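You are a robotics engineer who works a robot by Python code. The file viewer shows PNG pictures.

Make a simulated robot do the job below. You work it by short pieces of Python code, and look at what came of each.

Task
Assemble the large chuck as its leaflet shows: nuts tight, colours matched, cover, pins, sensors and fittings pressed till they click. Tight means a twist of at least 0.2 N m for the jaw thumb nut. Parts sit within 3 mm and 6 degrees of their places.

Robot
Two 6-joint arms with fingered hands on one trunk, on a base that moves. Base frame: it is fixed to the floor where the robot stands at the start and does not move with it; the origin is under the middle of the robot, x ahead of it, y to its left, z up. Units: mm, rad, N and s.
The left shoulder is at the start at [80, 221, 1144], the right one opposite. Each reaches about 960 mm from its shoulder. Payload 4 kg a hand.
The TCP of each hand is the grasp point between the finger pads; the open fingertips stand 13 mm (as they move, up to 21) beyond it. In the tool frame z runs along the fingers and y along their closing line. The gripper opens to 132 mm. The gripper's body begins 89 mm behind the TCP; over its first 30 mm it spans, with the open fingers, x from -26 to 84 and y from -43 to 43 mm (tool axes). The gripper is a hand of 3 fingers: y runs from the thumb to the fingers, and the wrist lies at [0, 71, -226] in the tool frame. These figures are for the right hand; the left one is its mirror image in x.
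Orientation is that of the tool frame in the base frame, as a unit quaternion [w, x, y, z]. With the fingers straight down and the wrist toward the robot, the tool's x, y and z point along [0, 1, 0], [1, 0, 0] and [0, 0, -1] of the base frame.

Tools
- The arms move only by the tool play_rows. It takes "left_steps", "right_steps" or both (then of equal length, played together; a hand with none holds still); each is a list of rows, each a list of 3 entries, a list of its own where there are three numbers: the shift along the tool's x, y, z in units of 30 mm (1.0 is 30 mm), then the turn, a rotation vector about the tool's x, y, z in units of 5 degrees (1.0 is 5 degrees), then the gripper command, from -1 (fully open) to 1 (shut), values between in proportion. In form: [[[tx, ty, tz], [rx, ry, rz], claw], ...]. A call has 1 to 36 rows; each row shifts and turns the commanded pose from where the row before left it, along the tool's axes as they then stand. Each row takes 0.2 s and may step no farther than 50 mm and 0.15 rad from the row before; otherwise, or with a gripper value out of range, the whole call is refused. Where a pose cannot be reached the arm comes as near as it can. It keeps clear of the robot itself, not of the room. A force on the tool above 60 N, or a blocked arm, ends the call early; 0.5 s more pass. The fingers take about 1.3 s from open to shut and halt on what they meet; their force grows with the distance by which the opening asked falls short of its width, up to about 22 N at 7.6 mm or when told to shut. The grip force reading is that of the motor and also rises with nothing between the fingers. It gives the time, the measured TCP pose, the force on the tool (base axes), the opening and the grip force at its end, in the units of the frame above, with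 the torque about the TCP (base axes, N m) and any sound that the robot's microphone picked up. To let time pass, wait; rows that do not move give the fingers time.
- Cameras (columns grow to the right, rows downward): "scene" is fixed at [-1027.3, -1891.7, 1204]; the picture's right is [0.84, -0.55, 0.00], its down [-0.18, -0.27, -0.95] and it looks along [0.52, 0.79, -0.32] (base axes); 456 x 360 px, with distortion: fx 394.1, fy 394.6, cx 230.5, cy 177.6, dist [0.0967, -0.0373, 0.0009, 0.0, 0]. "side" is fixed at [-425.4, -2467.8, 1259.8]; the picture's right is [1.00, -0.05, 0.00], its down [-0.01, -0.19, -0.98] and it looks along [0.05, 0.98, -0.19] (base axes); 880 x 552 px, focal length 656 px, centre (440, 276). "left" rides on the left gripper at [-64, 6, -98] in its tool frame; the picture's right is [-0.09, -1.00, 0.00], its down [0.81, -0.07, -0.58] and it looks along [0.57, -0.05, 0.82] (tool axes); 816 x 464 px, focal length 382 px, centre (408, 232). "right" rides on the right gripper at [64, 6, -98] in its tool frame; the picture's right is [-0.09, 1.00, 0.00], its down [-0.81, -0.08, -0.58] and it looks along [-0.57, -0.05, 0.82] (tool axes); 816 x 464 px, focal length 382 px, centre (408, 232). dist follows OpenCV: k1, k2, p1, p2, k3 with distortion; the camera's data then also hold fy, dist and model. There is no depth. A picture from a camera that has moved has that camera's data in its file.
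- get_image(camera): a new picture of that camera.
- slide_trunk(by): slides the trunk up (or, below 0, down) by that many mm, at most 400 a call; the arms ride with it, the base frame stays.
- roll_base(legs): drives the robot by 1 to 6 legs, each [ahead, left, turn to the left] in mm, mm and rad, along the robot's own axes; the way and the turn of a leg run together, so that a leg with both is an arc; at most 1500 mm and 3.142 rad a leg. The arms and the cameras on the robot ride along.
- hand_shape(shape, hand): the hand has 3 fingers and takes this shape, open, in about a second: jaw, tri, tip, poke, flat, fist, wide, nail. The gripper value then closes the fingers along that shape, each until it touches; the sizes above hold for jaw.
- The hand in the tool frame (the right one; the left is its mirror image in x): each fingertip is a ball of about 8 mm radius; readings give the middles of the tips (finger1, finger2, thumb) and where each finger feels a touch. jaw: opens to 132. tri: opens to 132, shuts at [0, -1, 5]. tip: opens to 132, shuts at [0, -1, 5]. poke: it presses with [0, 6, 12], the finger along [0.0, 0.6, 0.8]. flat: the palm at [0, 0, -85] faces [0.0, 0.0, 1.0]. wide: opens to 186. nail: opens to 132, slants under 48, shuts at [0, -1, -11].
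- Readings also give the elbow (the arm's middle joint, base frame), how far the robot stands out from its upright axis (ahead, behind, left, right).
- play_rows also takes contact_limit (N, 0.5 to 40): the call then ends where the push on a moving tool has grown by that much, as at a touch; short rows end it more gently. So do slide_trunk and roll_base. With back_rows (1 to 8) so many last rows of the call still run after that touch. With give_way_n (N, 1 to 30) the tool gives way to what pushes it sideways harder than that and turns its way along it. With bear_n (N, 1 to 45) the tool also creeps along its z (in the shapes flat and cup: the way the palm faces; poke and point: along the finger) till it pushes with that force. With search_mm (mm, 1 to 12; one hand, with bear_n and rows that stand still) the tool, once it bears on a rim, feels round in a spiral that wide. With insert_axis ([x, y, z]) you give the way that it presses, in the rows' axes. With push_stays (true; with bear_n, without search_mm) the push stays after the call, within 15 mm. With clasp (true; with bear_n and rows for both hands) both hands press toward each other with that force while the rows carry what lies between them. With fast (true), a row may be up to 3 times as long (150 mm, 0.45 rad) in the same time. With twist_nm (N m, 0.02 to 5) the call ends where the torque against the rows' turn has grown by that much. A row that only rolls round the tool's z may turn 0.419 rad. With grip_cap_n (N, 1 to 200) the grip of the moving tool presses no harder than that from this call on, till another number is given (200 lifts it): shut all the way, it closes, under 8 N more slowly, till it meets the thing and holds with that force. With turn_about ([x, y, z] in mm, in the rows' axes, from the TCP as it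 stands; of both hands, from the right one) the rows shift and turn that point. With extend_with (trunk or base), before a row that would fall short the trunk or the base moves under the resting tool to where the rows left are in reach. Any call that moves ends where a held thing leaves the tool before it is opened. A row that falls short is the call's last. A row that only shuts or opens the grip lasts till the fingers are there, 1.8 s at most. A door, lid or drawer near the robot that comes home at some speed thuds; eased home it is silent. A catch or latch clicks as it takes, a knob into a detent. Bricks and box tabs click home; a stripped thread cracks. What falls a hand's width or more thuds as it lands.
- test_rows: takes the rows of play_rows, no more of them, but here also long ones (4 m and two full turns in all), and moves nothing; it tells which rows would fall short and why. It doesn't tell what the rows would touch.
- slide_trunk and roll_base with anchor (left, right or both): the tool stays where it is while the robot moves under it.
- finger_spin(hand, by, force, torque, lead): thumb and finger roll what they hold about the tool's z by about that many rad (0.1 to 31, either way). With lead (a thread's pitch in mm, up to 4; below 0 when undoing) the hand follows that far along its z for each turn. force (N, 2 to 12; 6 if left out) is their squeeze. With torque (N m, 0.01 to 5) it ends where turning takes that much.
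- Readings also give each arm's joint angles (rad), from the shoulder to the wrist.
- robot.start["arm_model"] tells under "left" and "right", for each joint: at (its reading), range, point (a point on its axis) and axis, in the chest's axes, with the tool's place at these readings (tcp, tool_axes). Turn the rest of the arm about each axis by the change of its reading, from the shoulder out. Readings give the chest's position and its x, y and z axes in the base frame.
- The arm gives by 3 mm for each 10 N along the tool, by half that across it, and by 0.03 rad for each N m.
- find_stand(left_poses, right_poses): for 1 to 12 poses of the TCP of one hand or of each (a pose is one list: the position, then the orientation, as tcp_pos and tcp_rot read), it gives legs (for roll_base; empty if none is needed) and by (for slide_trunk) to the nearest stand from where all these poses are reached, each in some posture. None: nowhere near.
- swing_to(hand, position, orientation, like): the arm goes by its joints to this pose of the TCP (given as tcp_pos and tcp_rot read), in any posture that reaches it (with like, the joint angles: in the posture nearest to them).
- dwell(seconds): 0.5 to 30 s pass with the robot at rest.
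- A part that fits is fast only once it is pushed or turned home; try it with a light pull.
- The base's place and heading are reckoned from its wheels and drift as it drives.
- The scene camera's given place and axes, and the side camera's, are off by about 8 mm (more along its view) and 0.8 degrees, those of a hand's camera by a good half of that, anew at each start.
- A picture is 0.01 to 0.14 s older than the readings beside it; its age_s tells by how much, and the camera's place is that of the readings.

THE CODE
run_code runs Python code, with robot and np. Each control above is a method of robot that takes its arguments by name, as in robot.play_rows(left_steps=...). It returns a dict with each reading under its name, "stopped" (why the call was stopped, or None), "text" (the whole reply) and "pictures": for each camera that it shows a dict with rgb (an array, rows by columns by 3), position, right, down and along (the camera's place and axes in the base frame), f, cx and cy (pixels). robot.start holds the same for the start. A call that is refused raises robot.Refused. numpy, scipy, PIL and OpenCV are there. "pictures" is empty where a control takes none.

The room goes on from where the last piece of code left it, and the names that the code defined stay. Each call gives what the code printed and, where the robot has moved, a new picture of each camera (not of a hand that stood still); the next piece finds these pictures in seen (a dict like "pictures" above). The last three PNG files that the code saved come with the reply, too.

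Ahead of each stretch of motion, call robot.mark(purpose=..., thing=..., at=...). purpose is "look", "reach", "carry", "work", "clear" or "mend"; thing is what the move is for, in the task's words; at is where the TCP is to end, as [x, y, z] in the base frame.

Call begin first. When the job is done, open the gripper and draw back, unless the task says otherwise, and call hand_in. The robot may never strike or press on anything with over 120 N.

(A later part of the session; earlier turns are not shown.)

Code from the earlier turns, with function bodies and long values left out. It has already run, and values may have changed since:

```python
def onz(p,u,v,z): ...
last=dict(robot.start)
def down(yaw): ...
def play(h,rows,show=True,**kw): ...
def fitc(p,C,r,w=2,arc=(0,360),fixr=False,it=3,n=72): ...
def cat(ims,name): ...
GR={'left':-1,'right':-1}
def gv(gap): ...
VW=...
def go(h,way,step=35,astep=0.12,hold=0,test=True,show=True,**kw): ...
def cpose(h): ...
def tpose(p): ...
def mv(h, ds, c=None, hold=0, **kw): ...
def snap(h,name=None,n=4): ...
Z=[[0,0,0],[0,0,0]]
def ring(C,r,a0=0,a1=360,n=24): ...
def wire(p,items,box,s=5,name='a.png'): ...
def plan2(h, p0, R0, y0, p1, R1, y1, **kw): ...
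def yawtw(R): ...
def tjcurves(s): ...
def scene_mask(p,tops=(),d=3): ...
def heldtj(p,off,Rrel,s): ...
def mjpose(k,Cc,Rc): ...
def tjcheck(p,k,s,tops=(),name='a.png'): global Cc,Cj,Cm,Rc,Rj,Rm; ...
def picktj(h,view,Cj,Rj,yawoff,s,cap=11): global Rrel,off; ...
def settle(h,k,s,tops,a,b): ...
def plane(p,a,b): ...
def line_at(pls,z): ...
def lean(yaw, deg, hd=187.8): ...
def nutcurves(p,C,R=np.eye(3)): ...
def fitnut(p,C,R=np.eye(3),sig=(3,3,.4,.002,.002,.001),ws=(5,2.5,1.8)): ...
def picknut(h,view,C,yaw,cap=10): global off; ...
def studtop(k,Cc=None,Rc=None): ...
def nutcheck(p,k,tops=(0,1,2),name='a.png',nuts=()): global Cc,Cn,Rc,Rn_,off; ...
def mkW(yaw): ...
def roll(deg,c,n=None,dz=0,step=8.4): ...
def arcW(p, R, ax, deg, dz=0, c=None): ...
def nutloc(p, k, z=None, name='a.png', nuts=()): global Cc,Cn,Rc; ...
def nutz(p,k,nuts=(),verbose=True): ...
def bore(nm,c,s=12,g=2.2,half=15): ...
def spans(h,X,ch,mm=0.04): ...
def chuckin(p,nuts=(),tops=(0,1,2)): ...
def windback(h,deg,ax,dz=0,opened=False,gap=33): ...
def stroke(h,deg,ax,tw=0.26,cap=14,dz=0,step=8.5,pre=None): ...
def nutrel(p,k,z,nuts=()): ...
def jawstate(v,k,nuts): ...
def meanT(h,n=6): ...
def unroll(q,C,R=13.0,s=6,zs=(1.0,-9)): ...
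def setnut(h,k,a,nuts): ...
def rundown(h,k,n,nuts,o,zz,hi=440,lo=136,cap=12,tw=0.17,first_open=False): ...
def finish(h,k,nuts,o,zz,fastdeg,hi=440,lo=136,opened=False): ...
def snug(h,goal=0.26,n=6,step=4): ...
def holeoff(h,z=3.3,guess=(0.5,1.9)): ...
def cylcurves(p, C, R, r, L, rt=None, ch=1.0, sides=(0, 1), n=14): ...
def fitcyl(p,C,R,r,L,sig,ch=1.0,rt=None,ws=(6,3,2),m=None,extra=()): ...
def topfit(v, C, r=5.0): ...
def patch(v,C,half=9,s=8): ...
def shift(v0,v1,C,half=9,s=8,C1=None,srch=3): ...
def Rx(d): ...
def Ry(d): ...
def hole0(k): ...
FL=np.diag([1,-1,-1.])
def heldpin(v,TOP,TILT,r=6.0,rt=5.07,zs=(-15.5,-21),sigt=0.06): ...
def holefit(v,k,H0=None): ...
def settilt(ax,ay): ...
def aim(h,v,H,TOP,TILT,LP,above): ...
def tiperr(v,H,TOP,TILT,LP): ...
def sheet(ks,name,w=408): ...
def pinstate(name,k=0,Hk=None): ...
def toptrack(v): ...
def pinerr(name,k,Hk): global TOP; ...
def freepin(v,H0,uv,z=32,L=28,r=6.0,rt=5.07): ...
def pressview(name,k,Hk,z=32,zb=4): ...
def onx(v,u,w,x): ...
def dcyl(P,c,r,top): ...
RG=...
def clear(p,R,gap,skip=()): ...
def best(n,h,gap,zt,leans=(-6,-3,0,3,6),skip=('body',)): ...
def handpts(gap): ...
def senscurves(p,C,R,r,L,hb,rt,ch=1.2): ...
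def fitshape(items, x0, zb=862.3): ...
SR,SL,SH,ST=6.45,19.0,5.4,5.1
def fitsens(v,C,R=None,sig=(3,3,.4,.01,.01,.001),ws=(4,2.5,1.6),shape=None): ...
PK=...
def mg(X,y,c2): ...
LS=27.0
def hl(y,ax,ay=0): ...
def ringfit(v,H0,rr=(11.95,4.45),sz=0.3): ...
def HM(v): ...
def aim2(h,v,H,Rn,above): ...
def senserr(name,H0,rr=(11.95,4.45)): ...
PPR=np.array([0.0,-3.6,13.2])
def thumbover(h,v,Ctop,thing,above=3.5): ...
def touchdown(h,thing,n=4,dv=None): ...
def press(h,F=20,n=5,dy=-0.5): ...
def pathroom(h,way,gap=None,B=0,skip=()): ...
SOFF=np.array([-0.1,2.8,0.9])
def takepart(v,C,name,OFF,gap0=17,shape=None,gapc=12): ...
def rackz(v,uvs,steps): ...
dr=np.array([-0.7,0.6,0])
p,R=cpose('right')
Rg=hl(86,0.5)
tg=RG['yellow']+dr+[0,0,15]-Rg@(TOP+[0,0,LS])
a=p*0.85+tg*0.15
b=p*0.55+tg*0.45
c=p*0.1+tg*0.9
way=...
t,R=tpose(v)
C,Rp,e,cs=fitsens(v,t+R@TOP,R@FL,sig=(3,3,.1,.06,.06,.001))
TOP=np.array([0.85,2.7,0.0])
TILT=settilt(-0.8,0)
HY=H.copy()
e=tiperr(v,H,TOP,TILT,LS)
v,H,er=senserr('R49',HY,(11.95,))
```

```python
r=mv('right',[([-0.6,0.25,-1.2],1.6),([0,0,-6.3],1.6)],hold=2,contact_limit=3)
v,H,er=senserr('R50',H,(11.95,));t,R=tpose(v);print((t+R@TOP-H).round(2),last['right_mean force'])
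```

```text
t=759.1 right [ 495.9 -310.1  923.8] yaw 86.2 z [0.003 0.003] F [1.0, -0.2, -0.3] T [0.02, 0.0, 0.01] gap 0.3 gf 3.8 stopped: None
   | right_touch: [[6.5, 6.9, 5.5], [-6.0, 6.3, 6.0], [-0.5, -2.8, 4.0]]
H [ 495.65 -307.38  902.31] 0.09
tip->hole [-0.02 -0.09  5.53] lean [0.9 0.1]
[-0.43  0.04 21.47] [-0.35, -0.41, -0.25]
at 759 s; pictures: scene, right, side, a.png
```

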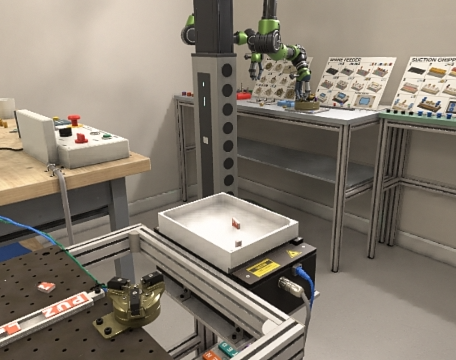

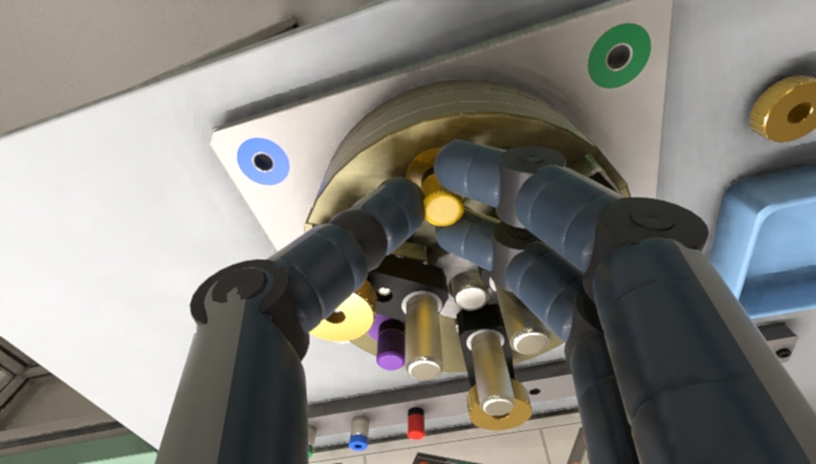

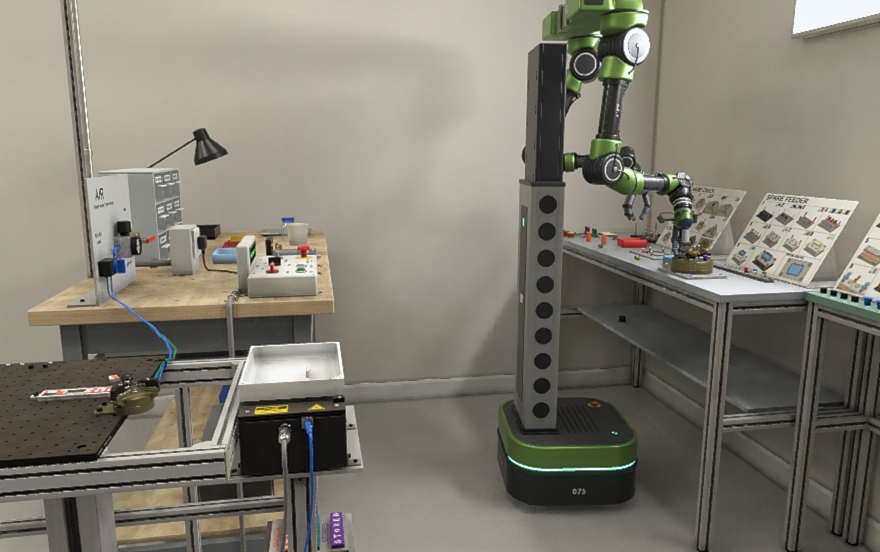

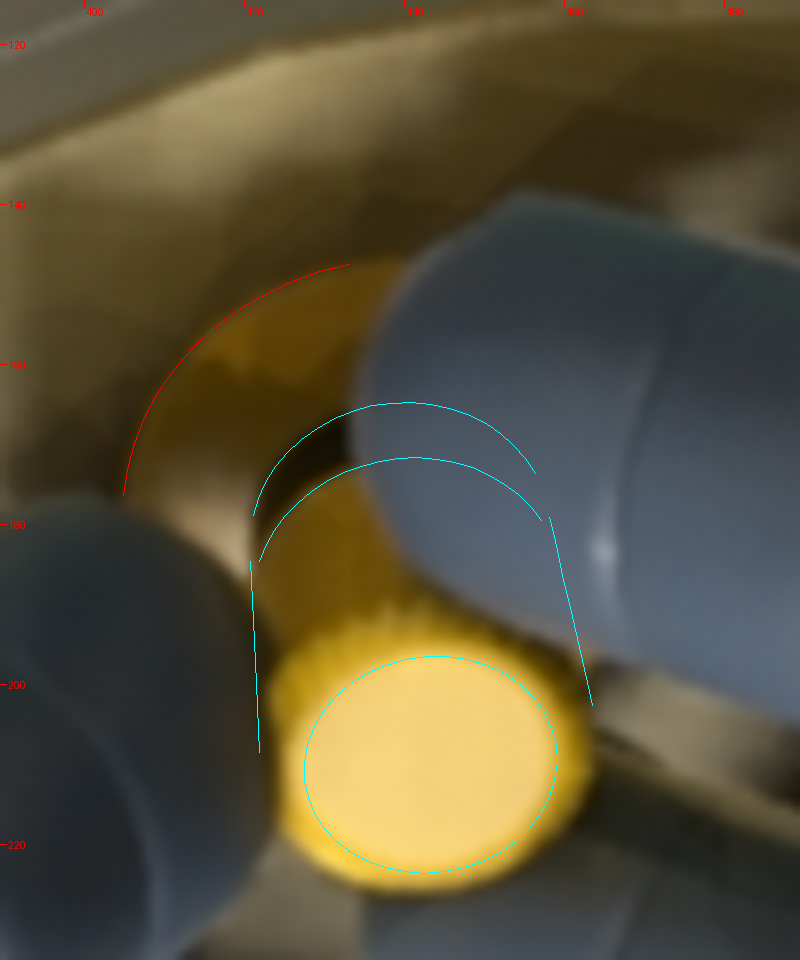

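```python
def letgo_over(v,H,ztop,thing,g1=9.5,g2=11):
    p,R=cpose('right');t,_=tpose(v);tg=H+[0,0,ztop+3.5]-R@PPR+(p-t);up=tg[2]-p[2]
    robot.mark(purpose='clear',thing=thing,at=(p+[0,0,up]).round(1).tolist())
    z3=[0,0,0];u=R.T@[0,0,1.]
    rows=[[z3,z3,gv(g1)],[(u*3/30).tolist(),z3,gv(g1)]]+[[(u*(up-2.5)/2/30).tolist(),z3,gv(g2)]]*2+[Z+[gv(g2)]]
    play('right',rows);GR['right']=gv(g2)
v0=v;HY=H.copy()
letgo_over(v,HY,21,'yellow sensor')
v=snap('right','R51');t,R=tpose(v);H,e,cs=ringfit(v,HY,(11.95,));print(H.round(2),e)
C,Rp,e,cs2=fitsens(v,H+[0,0,20.5],sig=(1,1,3,.04,.04,.001));print((C-H).round(2),np.degrees(Rp[:2,2]).round(1),e,(R.T@(C-t)).round(2))
wire(v,[(cs2,C,Rp,'cyan'),(cs,H,np.eye(3),'red')],(390,115,490,225),s=8)
assert np.hypot(*(C-H)[:2])<1.5 and 18<(C-H)[2]<23.5
thumbover('right',v,H+[0,0,20.8],'yellow sensor')
touchdown('right','yellow sensor in the yellow ring');r=press('right',16,4);print(last['right_fingertips'],last['right_mean force'])
```

```text
t=760.8 right [ 494.5 -311.4  939.6] yaw 86.0 z [0.003 0.004] F [0.5, 0.6, 0.3] T [0.02, -0.04, -0.01] gap 11.9 gf 0.0 stopped: None
[ 494.68 -307.61  902.31] 0.1
[-0.64 -0.12 22.36] [0.2 0.1] 0.29 [ 0.74  3.56 14.94]
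room (np.float64(3.8), 'nut1')
t=762.2 right [ 496.3 -303.   940.9] yaw 86.1 z [0.004 0.003] F [-0.5, -0.1, 0.8] T [0.03, 0.01, 0.01] gap 0.1 gf 8.3 stopped: None
[[12.2, 4.3, 4.4], [-12.6, 4.2, 3.9], [0.1, -4.1, 2.2]]
t=763.4 right [ 495.7 -302.8  935. ] yaw 86.1 z [0.003 0.004] F [0.5, 0.0, 0.8] T [0.01, 0.0, -0.01] gap 0.1 gf 7.6 stopped: None
t=764.9 right [ 496.7 -304.2  933.7] yaw 86.1 z [0.006 0.   ] F [-2.6, -3.0, 15.9] T [-0.07, 0.06, 0.02] gap 0.1 gf 8.2 stopped: None
   | right_touch: [-, -, [1.1, -0.9, 10.1]]
   | heard: snap
[[12.2, 4.3, 4.4], [-12.6, 4.2, 3.9], [-0.7, -1.7, 2.4]] [-1.62, -2.55, 15.03]
at 765 s; pictures: scene, right, side, a.png
```

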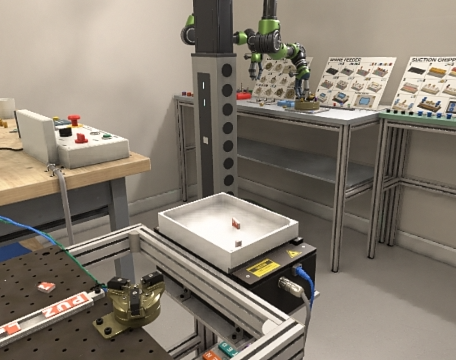

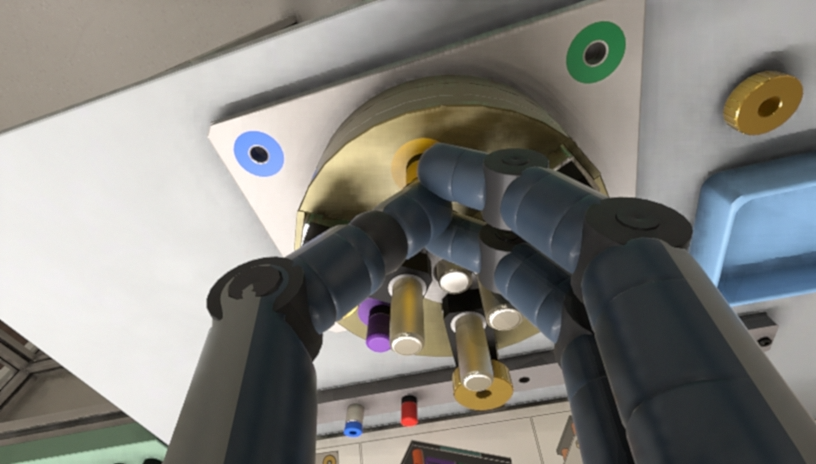

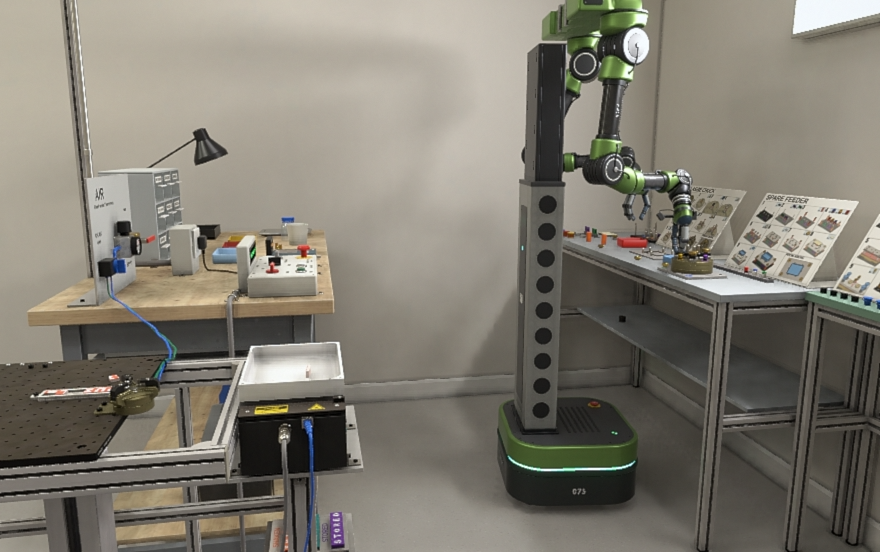

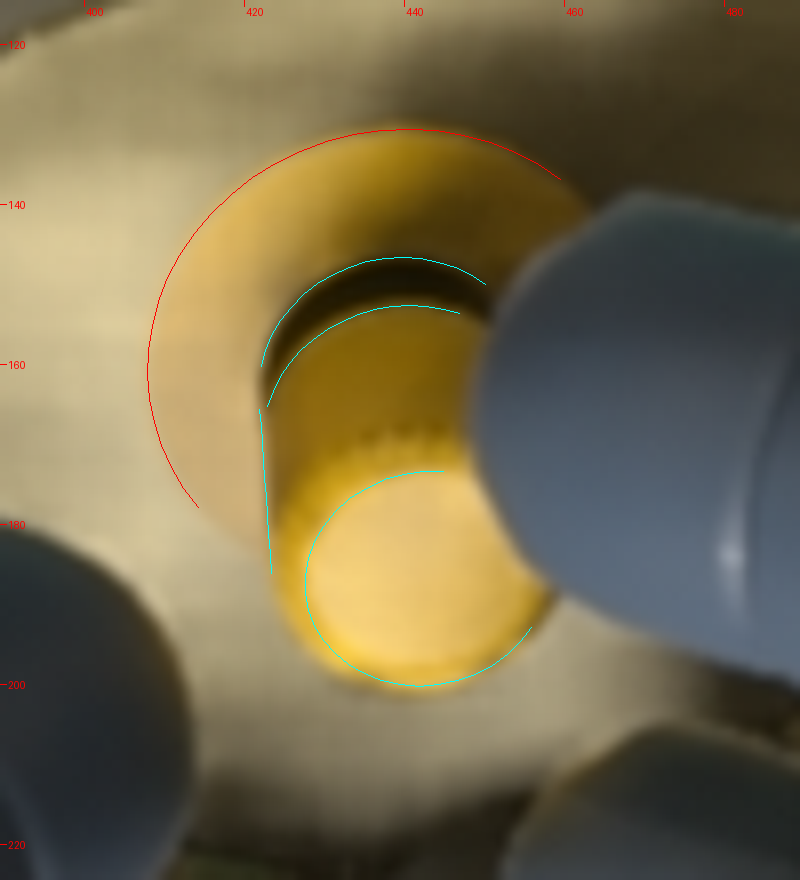

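```python
for y in (120,147,152,168,171,174,177):
    R=hl(y,1.0);X=RG['red'];print(y,clear(X+[0,0,22]-R@[0,2.8,1],R,4,('body',)),clear(X+[0,0,23]-R@[0,2.8,1],R,9.5,('body',)),clear(X+[0,0,19]-R@[0,-2,12],R,-6,('body',)))
PK['red']=np.array([711.0,-345.0,881.0])
p,R=cpose('right');B=np.array([0,0,5.5]);Rg=down(160);tg=PK['red']-Rg@SOFF+[0,0,18]
m=p*0.5+tg*0.5;m[2]=974;m1=p*0.88+tg*0.12;m1[2]=974
way=[(p+[0,0,6]+B,R,None,13),(p+[0,0,26]+B,down(89),None,20),(m1+B,down(100),gv(24),32),(m+B,down(128),gv(24),32),(tg+[-8,2,14]+B,Rg,gv(24),32),(tg+B,Rg,gv(24),12)]
pathroom('right',way,B=5.5)
robot.mark(purpose='reach',thing='red sensor',at=(tg-[0,0,18]).round(1).tolist())
r=go('right',way,hold=1,astep=0.14)
v=snap('right','R52');t,R=tpose(v)
C,Rp,e,cs=fitsens(v,PK['red'].copy(),ws=(6,3,1.6));print(C.round(2),(R.T@(C-t)).round(2),e)
wire(v,[(cs,C,Rp,'cyan')],(370,120,510,240),s=7)
```

```text
120 (np.float64(1.7), 'pin0') (np.float64(0.7), 'nut0') (np.float64(6.1), 'pin0')
147 (np.float64(1.5), 'nut1') (np.float64(-0.1), 'nut1') (np.float64(6.0), 'nut1')
152 (np.float64(1.0), 'nut1') (np.float64(-0.9), 'nut1') (np.float64(5.8), 'nut1')
168 (np.float64(1.9), 'nut1') (np.float64(-0.5), 'nut1') (np.float64(6.8), 'nut1')
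171 (np.float64(2.5), 'nut1') (np.float64(0.1), 'nut1') (np.float64(6.0), 'pin1')
174 (np.float64(3.2), 'nut1') (np.float64(0.8), 'nut1') (np.float64(4.7), 'pin1')
177 (np.float64(2.6), 'pin1') (np.float64(1.7), 'nut1') (np.float64(3.6), 'pin1')
[(4.0, 'nut1', 0.13), (4.1, 'pin1', 0.11), (2.4, 'pin1', 0.12), (9.8, 'pin0', 0.25), (19.6, 'nut0', 0.46), (57.2, 'body', 0.46)]
t=768.2 right [ 714.3 -346.4  898.7] yaw 159.8 z [-0.004  0.01 ] F [0.5, 0.5, -0.4] T [0.01, 0.0, -0.05] gap 23.0 gf 0.0 stopped: None
[ 713.01 -344.77  881.09] [-0.98  1.62 17.61] 0.34
at 768 s; pictures: scene, right, side, a.png
```

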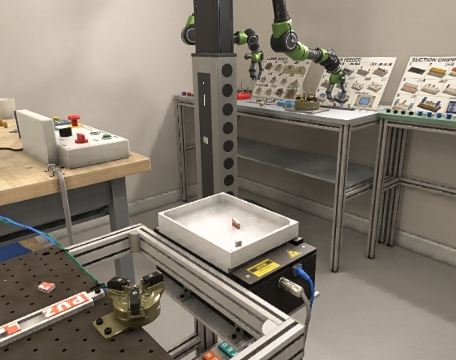

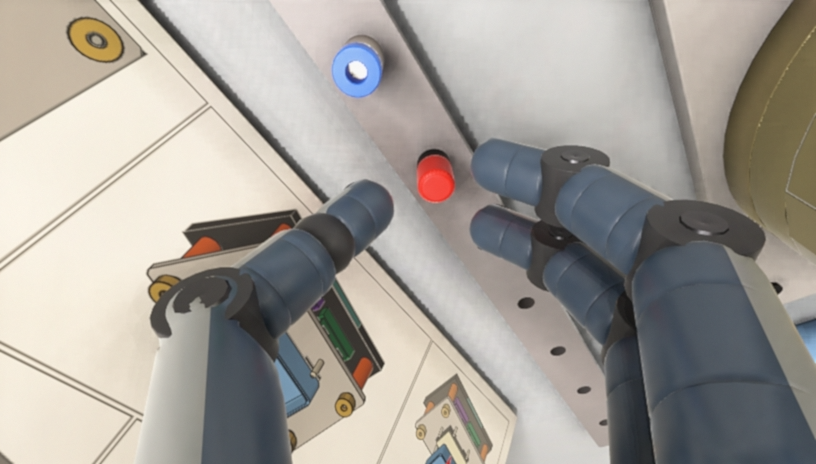

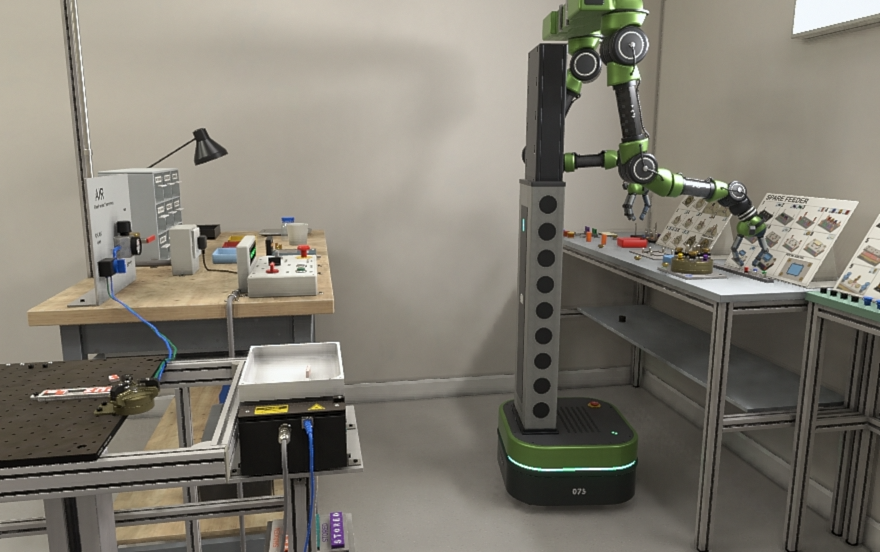

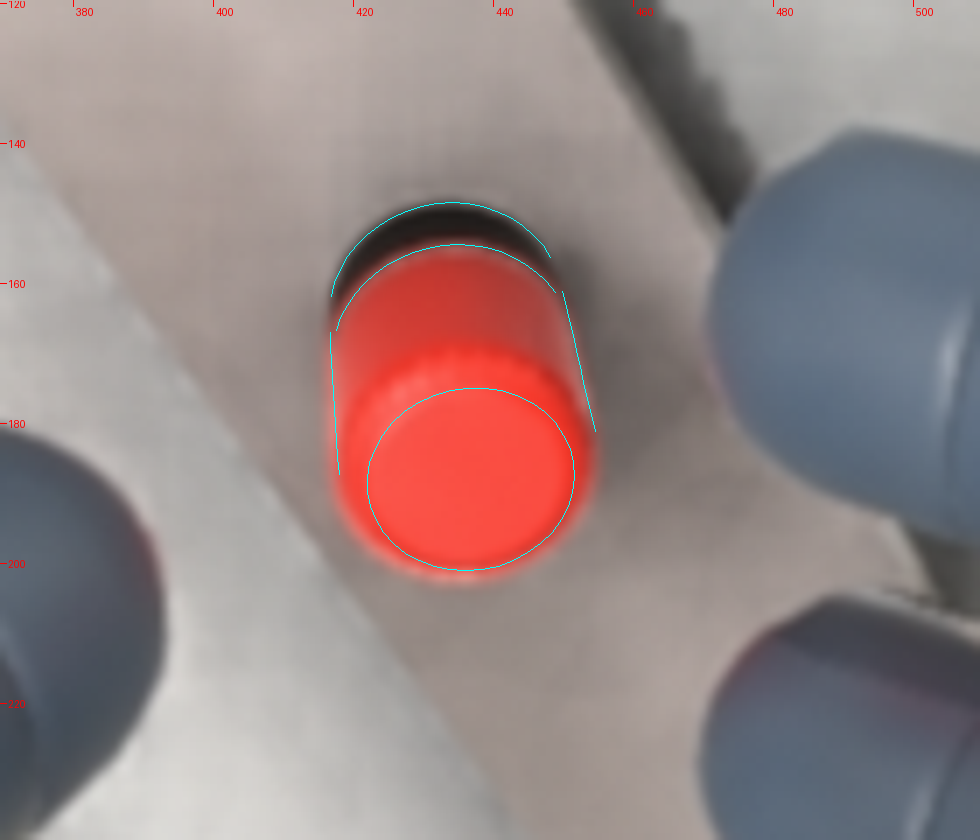

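```python
v,C,Rp=takepart(v,C,'R53',SOFF)
```

```text
t=769.3 right [ 714.9 -345.4  881. ] yaw 159.8 z [-0.005  0.011] F [0.6, 0.0, -0.1] T [0.0, 0.0, -0.02] gap 17.9 gf 0.0 stopped: None
before closing [-0.18  2.41 -0.16] 0.34
t=771.0 right [ 714.8 -345.4  881. ] yaw 159.8 z [-0.005  0.011] F [-0.9, 0.3, -0.2] T [0.04, -0.05, -0.02] gap 1.0 gf 2.8 stopped: None
   | right_touch: [[5.7, 6.6, 6.1], [-6.3, 7.3, 6.3], [-1.2, -3.7, 3.3]]
[[12.0, 8.4, 6.1], [-11.8, 10.4, 5.7], [0.1, -10.2, 4.2]]
[ 0.66  1.92 -0.19] [-2.5  0.5] 0.55
at 771 s; pictures: scene, right, side, a.png
```

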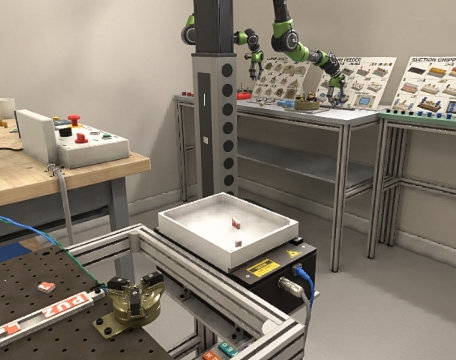

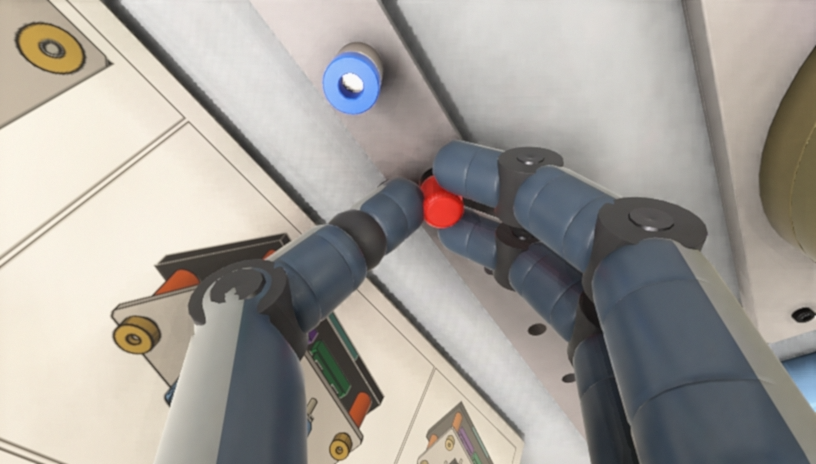

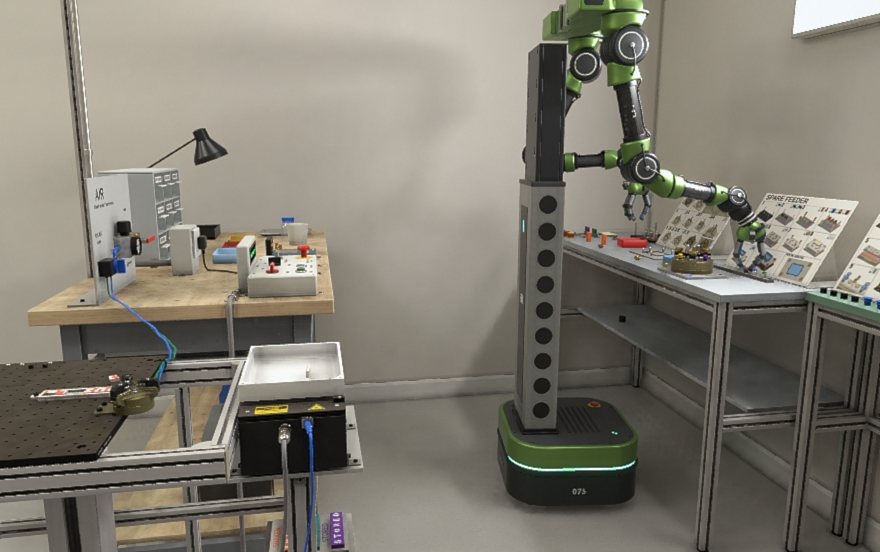

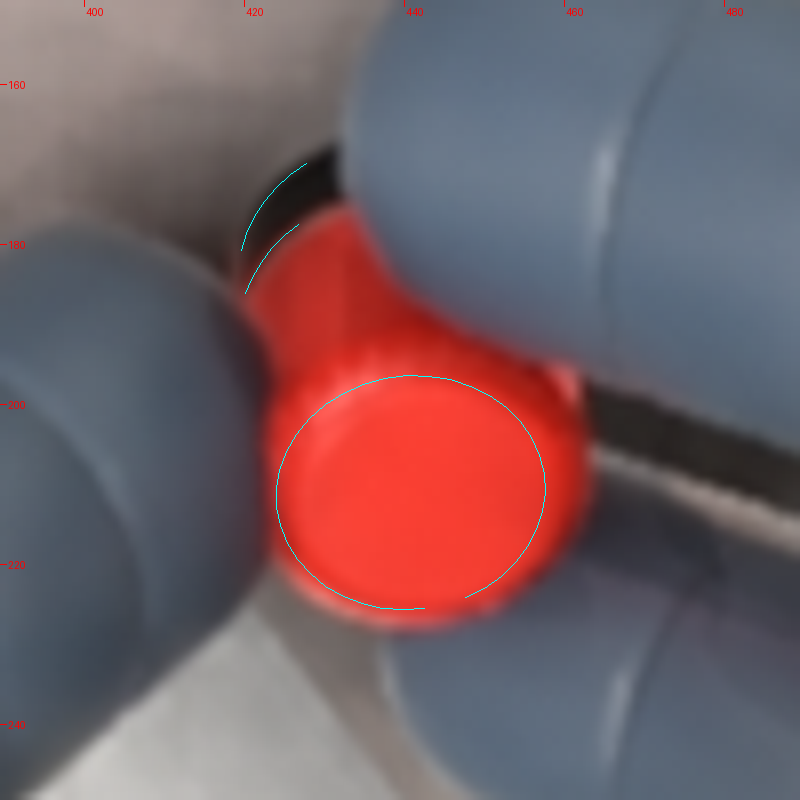

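```python
TOP=np.array([0.4,2.4,-0.1]);TILT=settilt(-1,-0.5);dr=np.array([1.0,0.6,0])
p,R=cpose('right');Rg=hl(175,0.8);tg=RG['red']+dr+[0,0,15]-Rg@(TOP+TILT@[0,0,LS])
a=p*0.85+tg*0.15;a[2]=940;b=p*0.45+tg*0.55;b[2]=972;c=p*0.08+tg*0.92;c[2]=972
way=[(p+[0,0,12],R,None,6),(p+[0,0,26],R,None,14),(a,down(162),None,28),(b,hl(168,.5),None,30),(c,hl(174,.8),None,30),(tg+[0,0,13],Rg,None,22),(tg,Rg,None,13)]
pathroom('right',way,gap=4)
robot.mark(purpose='carry',thing='red sensor to the red ring',at=(tg-[0,0,20]).round(1).tolist())
r=go('right',way,hold=1)
v,H,er=senserr('R54',RG['red']+dr);print(v['tips'].tolist())
```

```text
[(62.5, 'body', 0.48), (67.3, 'body', 0.46), (60.6, 'nut0', 0.41), (28.6, 'nut0', 0.37), (12.8, 'pin0', 0.37), (11.4, 'pin0', 0.41), (6.8, 'pin1', 0.45)]
t=774.3 right [ 561.8 -258.   944.7] yaw 175.0 z [-0.009 -0.001] F [-0.4, 0.7, -0.5] T [-0.04, 0.04, 0.0] gap 0.7 gf 2.9 stopped: None
   | right_touch: [[5.4, 5.5, 4.6], [-6.5, 6.3, 5.4], [-1.3, -2.7, 5.7]]
H [ 559.72 -257.27  902.31] 0.11
tip->hole [  0.35   0.48 -15.49] lean [0.1 0.9]
[[12.0, 8.4, 6.1], [-11.8, 10.4, 5.7], [0.1, -10.2, 4.2]]
at 774 s; pictures: scene, right, side, a.png
```

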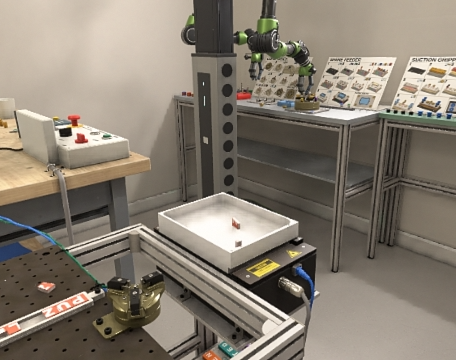

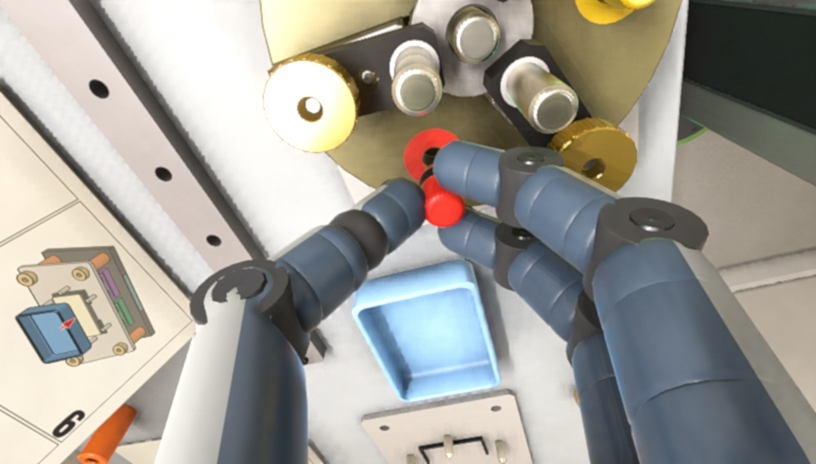

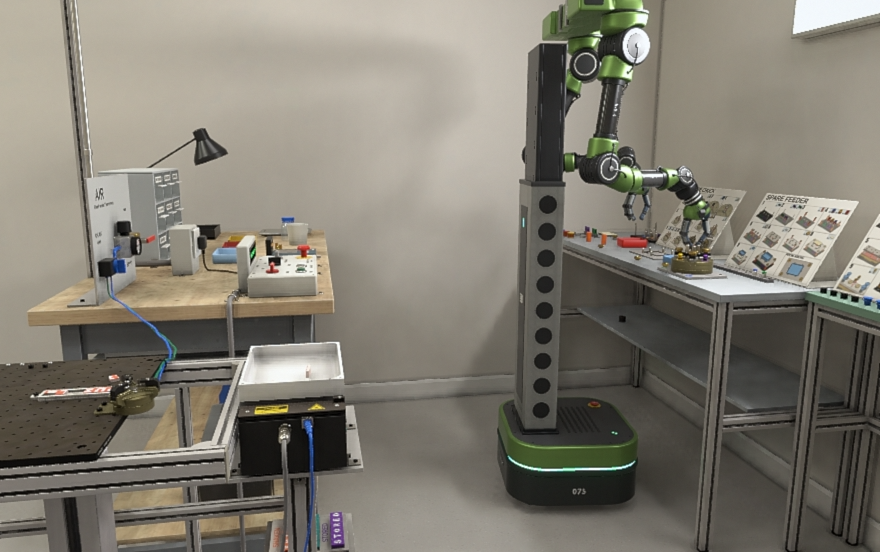

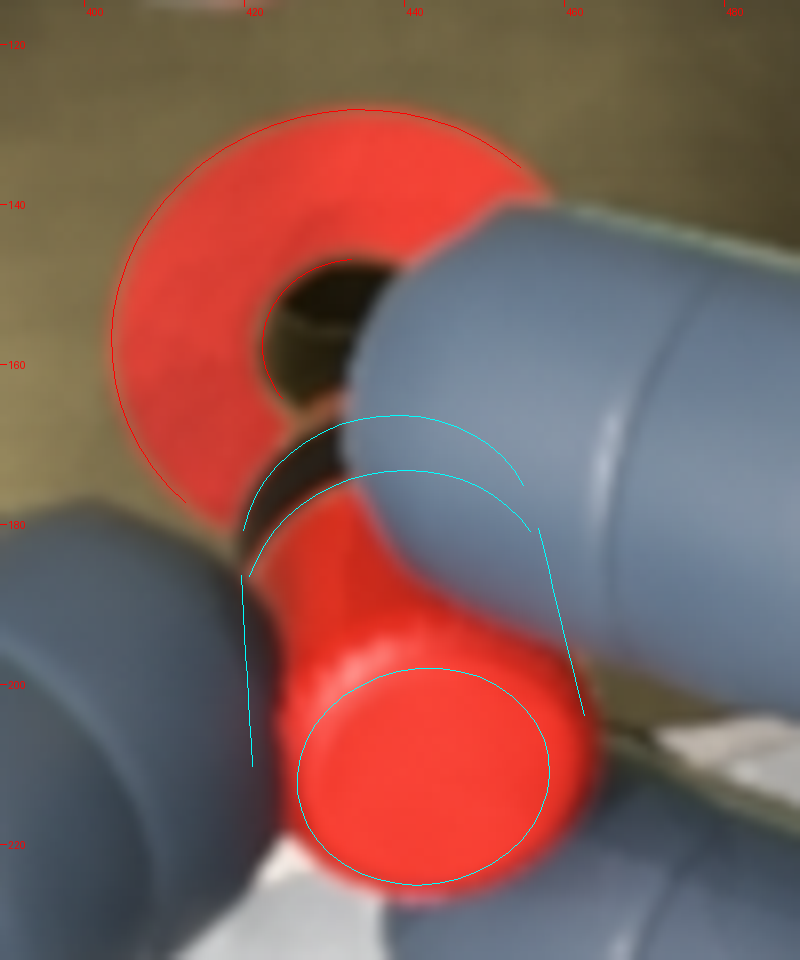

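```python
TOP=np.array([0.4,2.7,-0.1]);TILT=settilt(-1,-1.4);HRd=H.copy();e=tiperr(v,H,TOP,TILT,LS)
r=mv('right',[([e[0]*.7,e[1]*.7,-9],4.6),([0,0,-3.4],3.6)],hold=1)
v,H,er=senserr('R55',HRd,(11.95,))
```

```text
tip->hole [  0.23   0.49 -15.49] lean [1.  0.8]
t=775.4 right [ 562.5 -257.8  931.2] yaw 175.0 z [-0.01  -0.003] F [-0.4, 0.7, 0.4] T [-0.01, 0.01, -0.01] gap 0.7 gf 3.5 stopped: None
   | right_touch: [[6.0, 6.2, 4.4], [-5.5, 6.8, 6.6], [-0.9, -2.7, 5.2]]
H [ 560.04 -257.96  902.31] 0.05
tip->hole [-0.16 -0.29 -1.97] lean [0.9 0.7]
at 775 s; pictures: scene, right, side, a.png
```

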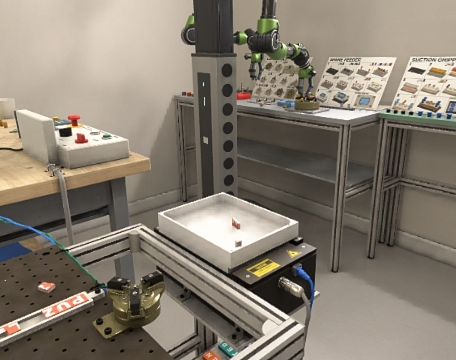

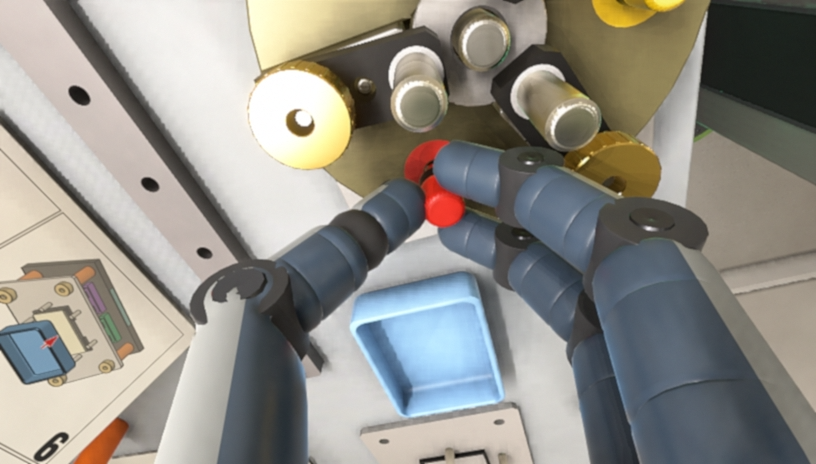

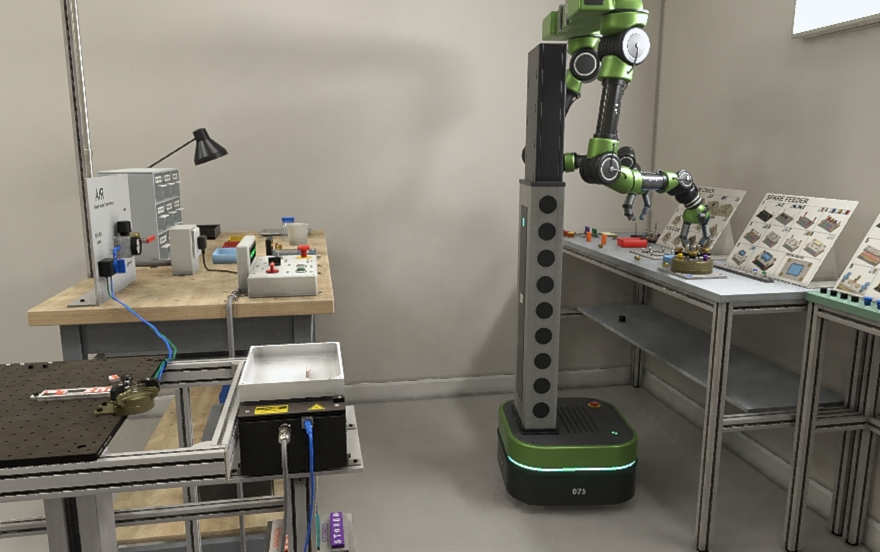

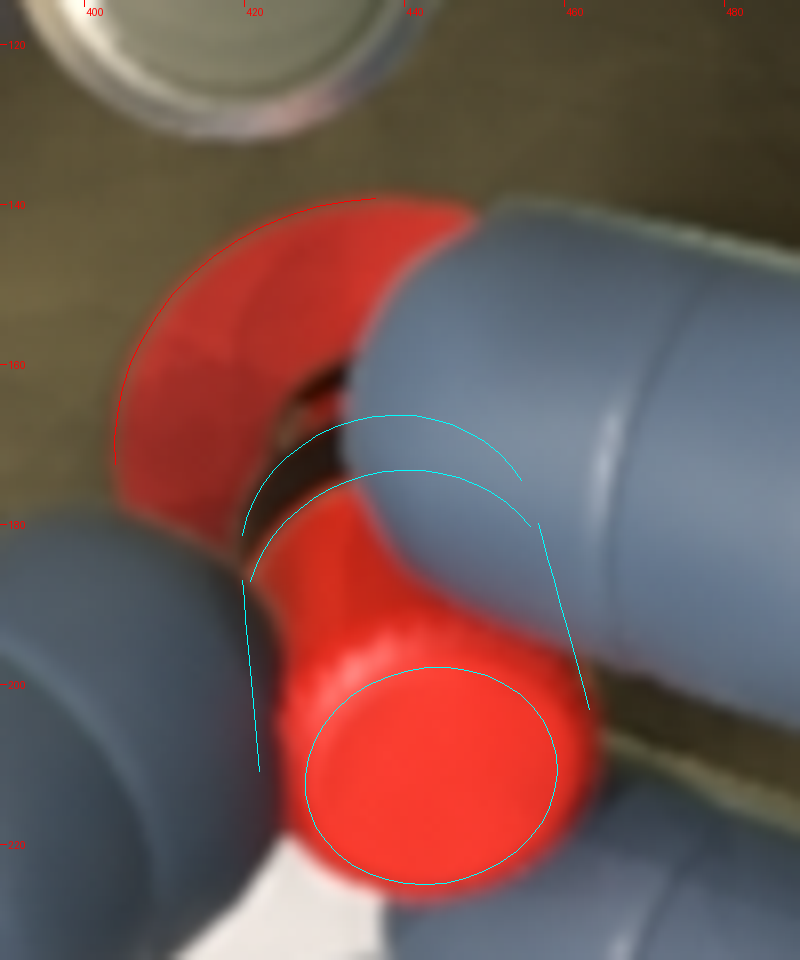

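```python
r=mv('right',[([0,0,-7.0],1.5)],hold=2,contact_limit=3)
v,H,er=senserr('R56',H,(11.95,));t,R=tpose(v);print((t+R@TOP-H).round(2),last['right_mean force'])
```

```text
t=776.9 right [ 561.7 -258.7  924.9] yaw 174.9 z [-0.011 -0.003] F [-0.3, -0.1, -0.4] T [0.03, -0.02, -0.01] gap 0.7 gf 3.9 stopped: None
   | right_touch: [[6.5, 6.2, 5.0], [-6.2, 6.7, 5.8], [-1.5, -3.4, 3.8]]
H [ 559.53 -258.4   902.31] 0.09
tip->hole [0.16 0.11 4.29] lean [0.8 0.7]
[-0.56 -0.43 22.7 ] [-0.19, 0.17, 0.52]
at 777 s; pictures: scene, right, side, a.png
```

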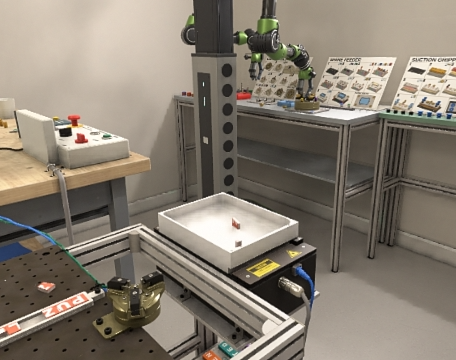

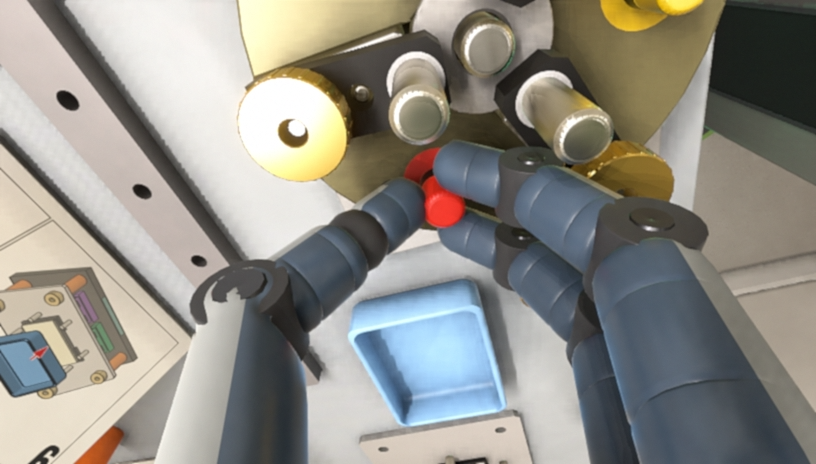

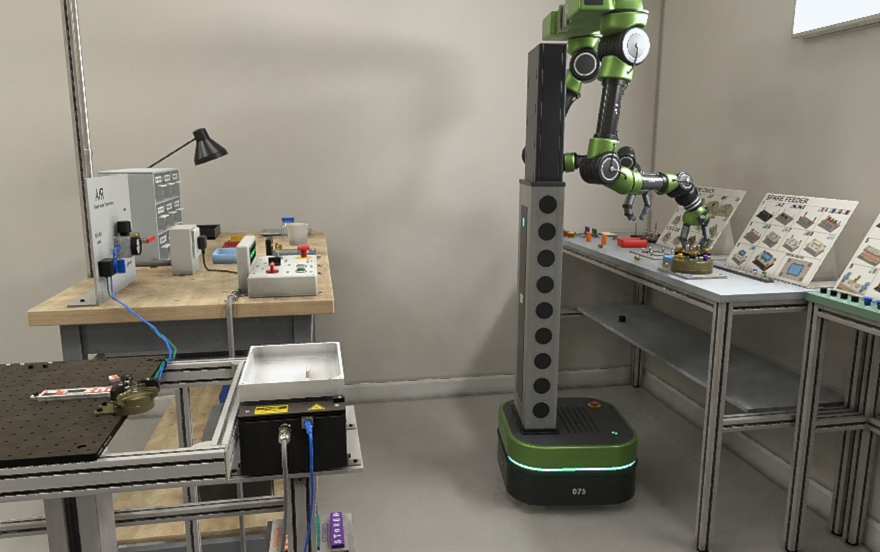

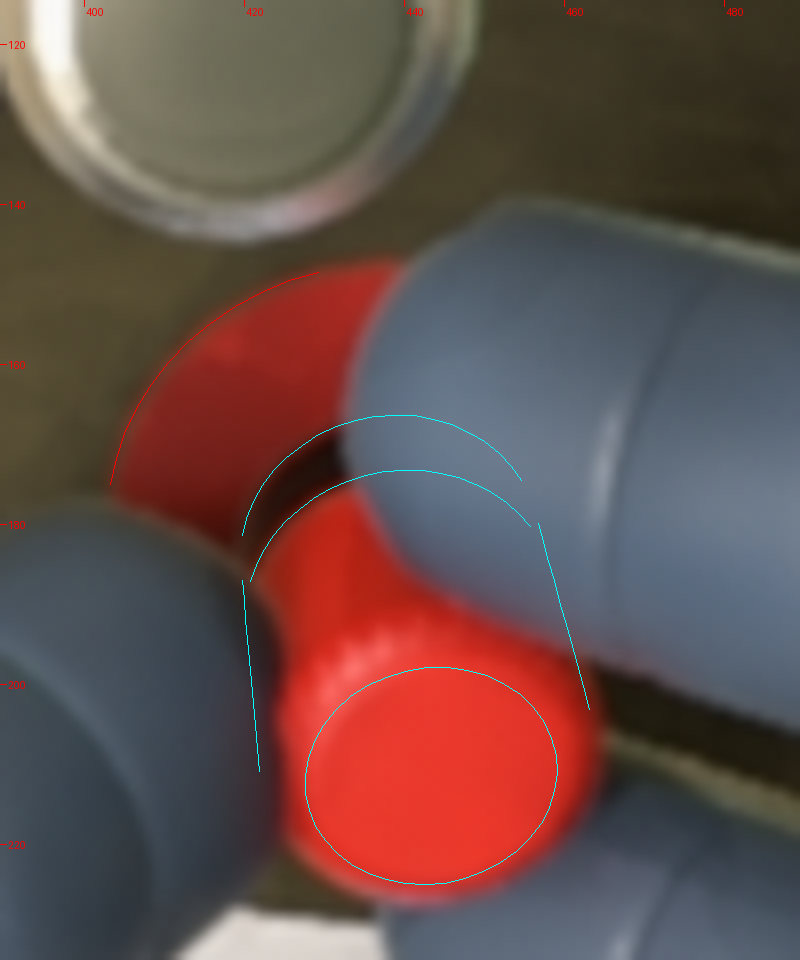

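```python
HRd=H.copy()
letgo_over(v,HRd,21.5,'red sensor')
v=snap('right','R57');t,R=tpose(v);H,e,cs=ringfit(v,HRd,(11.95,));print(H.round(2),e)
C,Rp,e,cs2=fitsens(v,H+[0,0,21],sig=(1,1,3,.04,.04,.001));print((C-H).round(2),np.degrees(Rp[:2,2]).round(1),e,(R.T@(C-t)).round(2))
wire(v,[(cs2,C,Rp,'cyan'),(cs,H,np.eye(3),'red')],(390,115,490,225),s=8)
assert np.hypot(*(C-H)[:2])<1.5 and 18<(C-H)[2]<23.5
thumbover('right',v,H+[0,0,21],'red sensor')
touchdown('right','red sensor in the red ring');r=press('right',16,4);print(last['right_fingertips'],last['right_mean force'])
```

```text
t=778.6 right [ 562.4 -258.4  941.8] yaw 175.0 z [-0.011 -0.003] F [-0.1, 0.4, -0.6] T [0.01, -0.01, 0.03] gap 10.3 gf 0.3 stopped: None
[ 560.65 -258.2   902.31] 0.12
[ 0.39 -3.28 26.06] [ 1.1 -4.8] 0.45 [ 3.12  0.92 13.44]
Traceback (most recent call last):
  File "code261", line 6, in <module>
    assert np.hypot(*(C-H)[:2])<1.5 and 18<(C-H)[2]<23.5
           ^^^^^^^^^^^^^^^^^^^^^^^^^^^^^^^^^^^^^^^^^^^^^
AssertionError
at 779 s; pictures: scene, right, side, a.png
```

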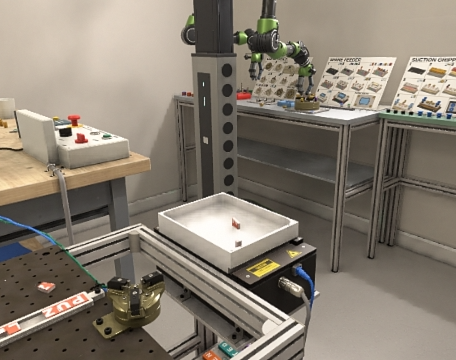

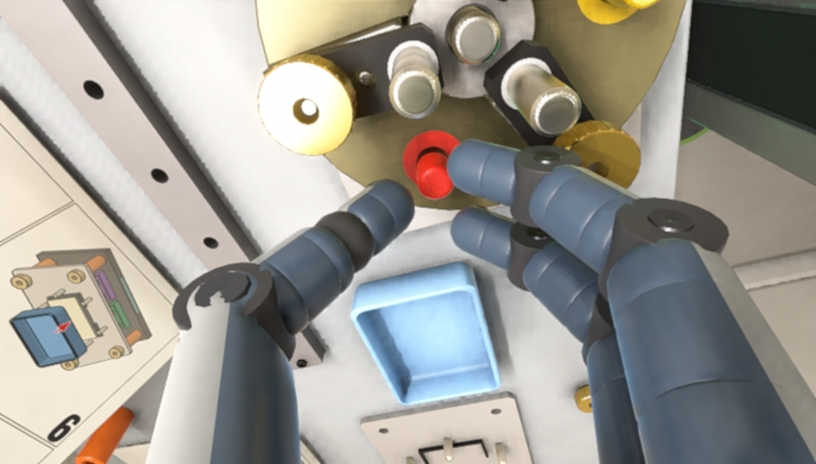

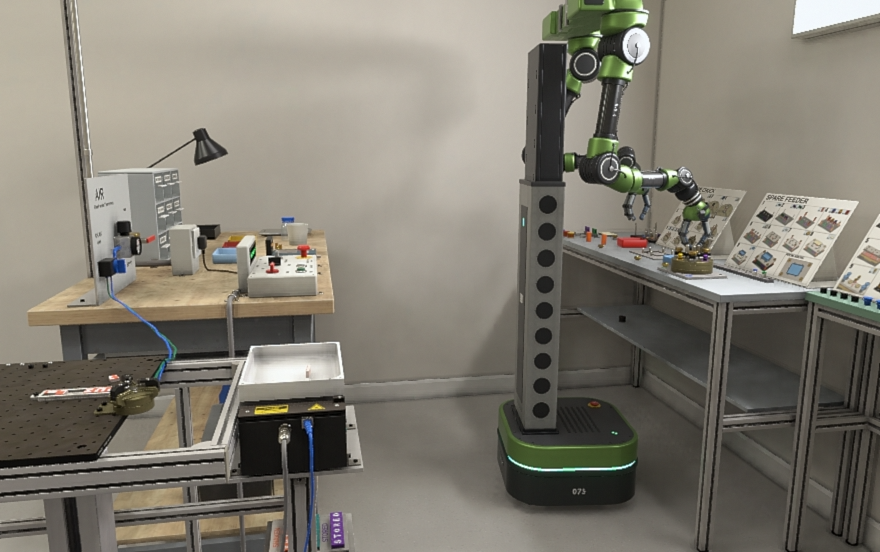

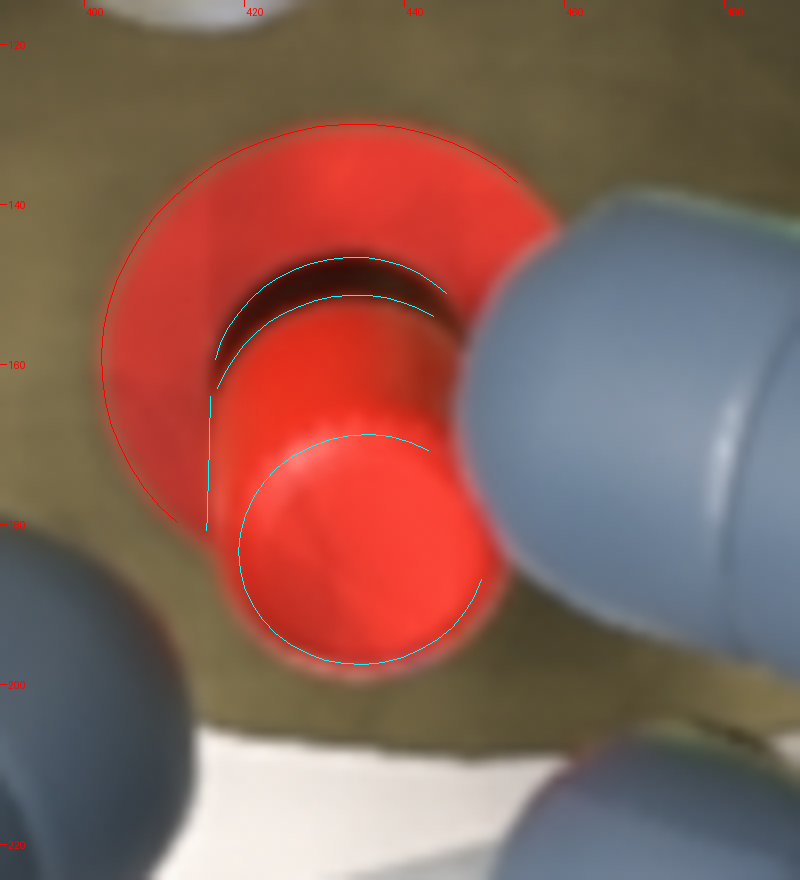

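```python
ims=[]
for z in (19,21,23):
    C=H+[0,0,z];ims.append(wire(v,[(senscurves(v,C,np.eye(3),SR,SL,SH,4.8)+[ring([0,0,-1],6.2,n=40)],C,np.eye(3),'cyan')],(400,125,470,210),s=7,name=None))
cat(ims,'a.png')
```

```text
at 779 s; pictures: a.png
```

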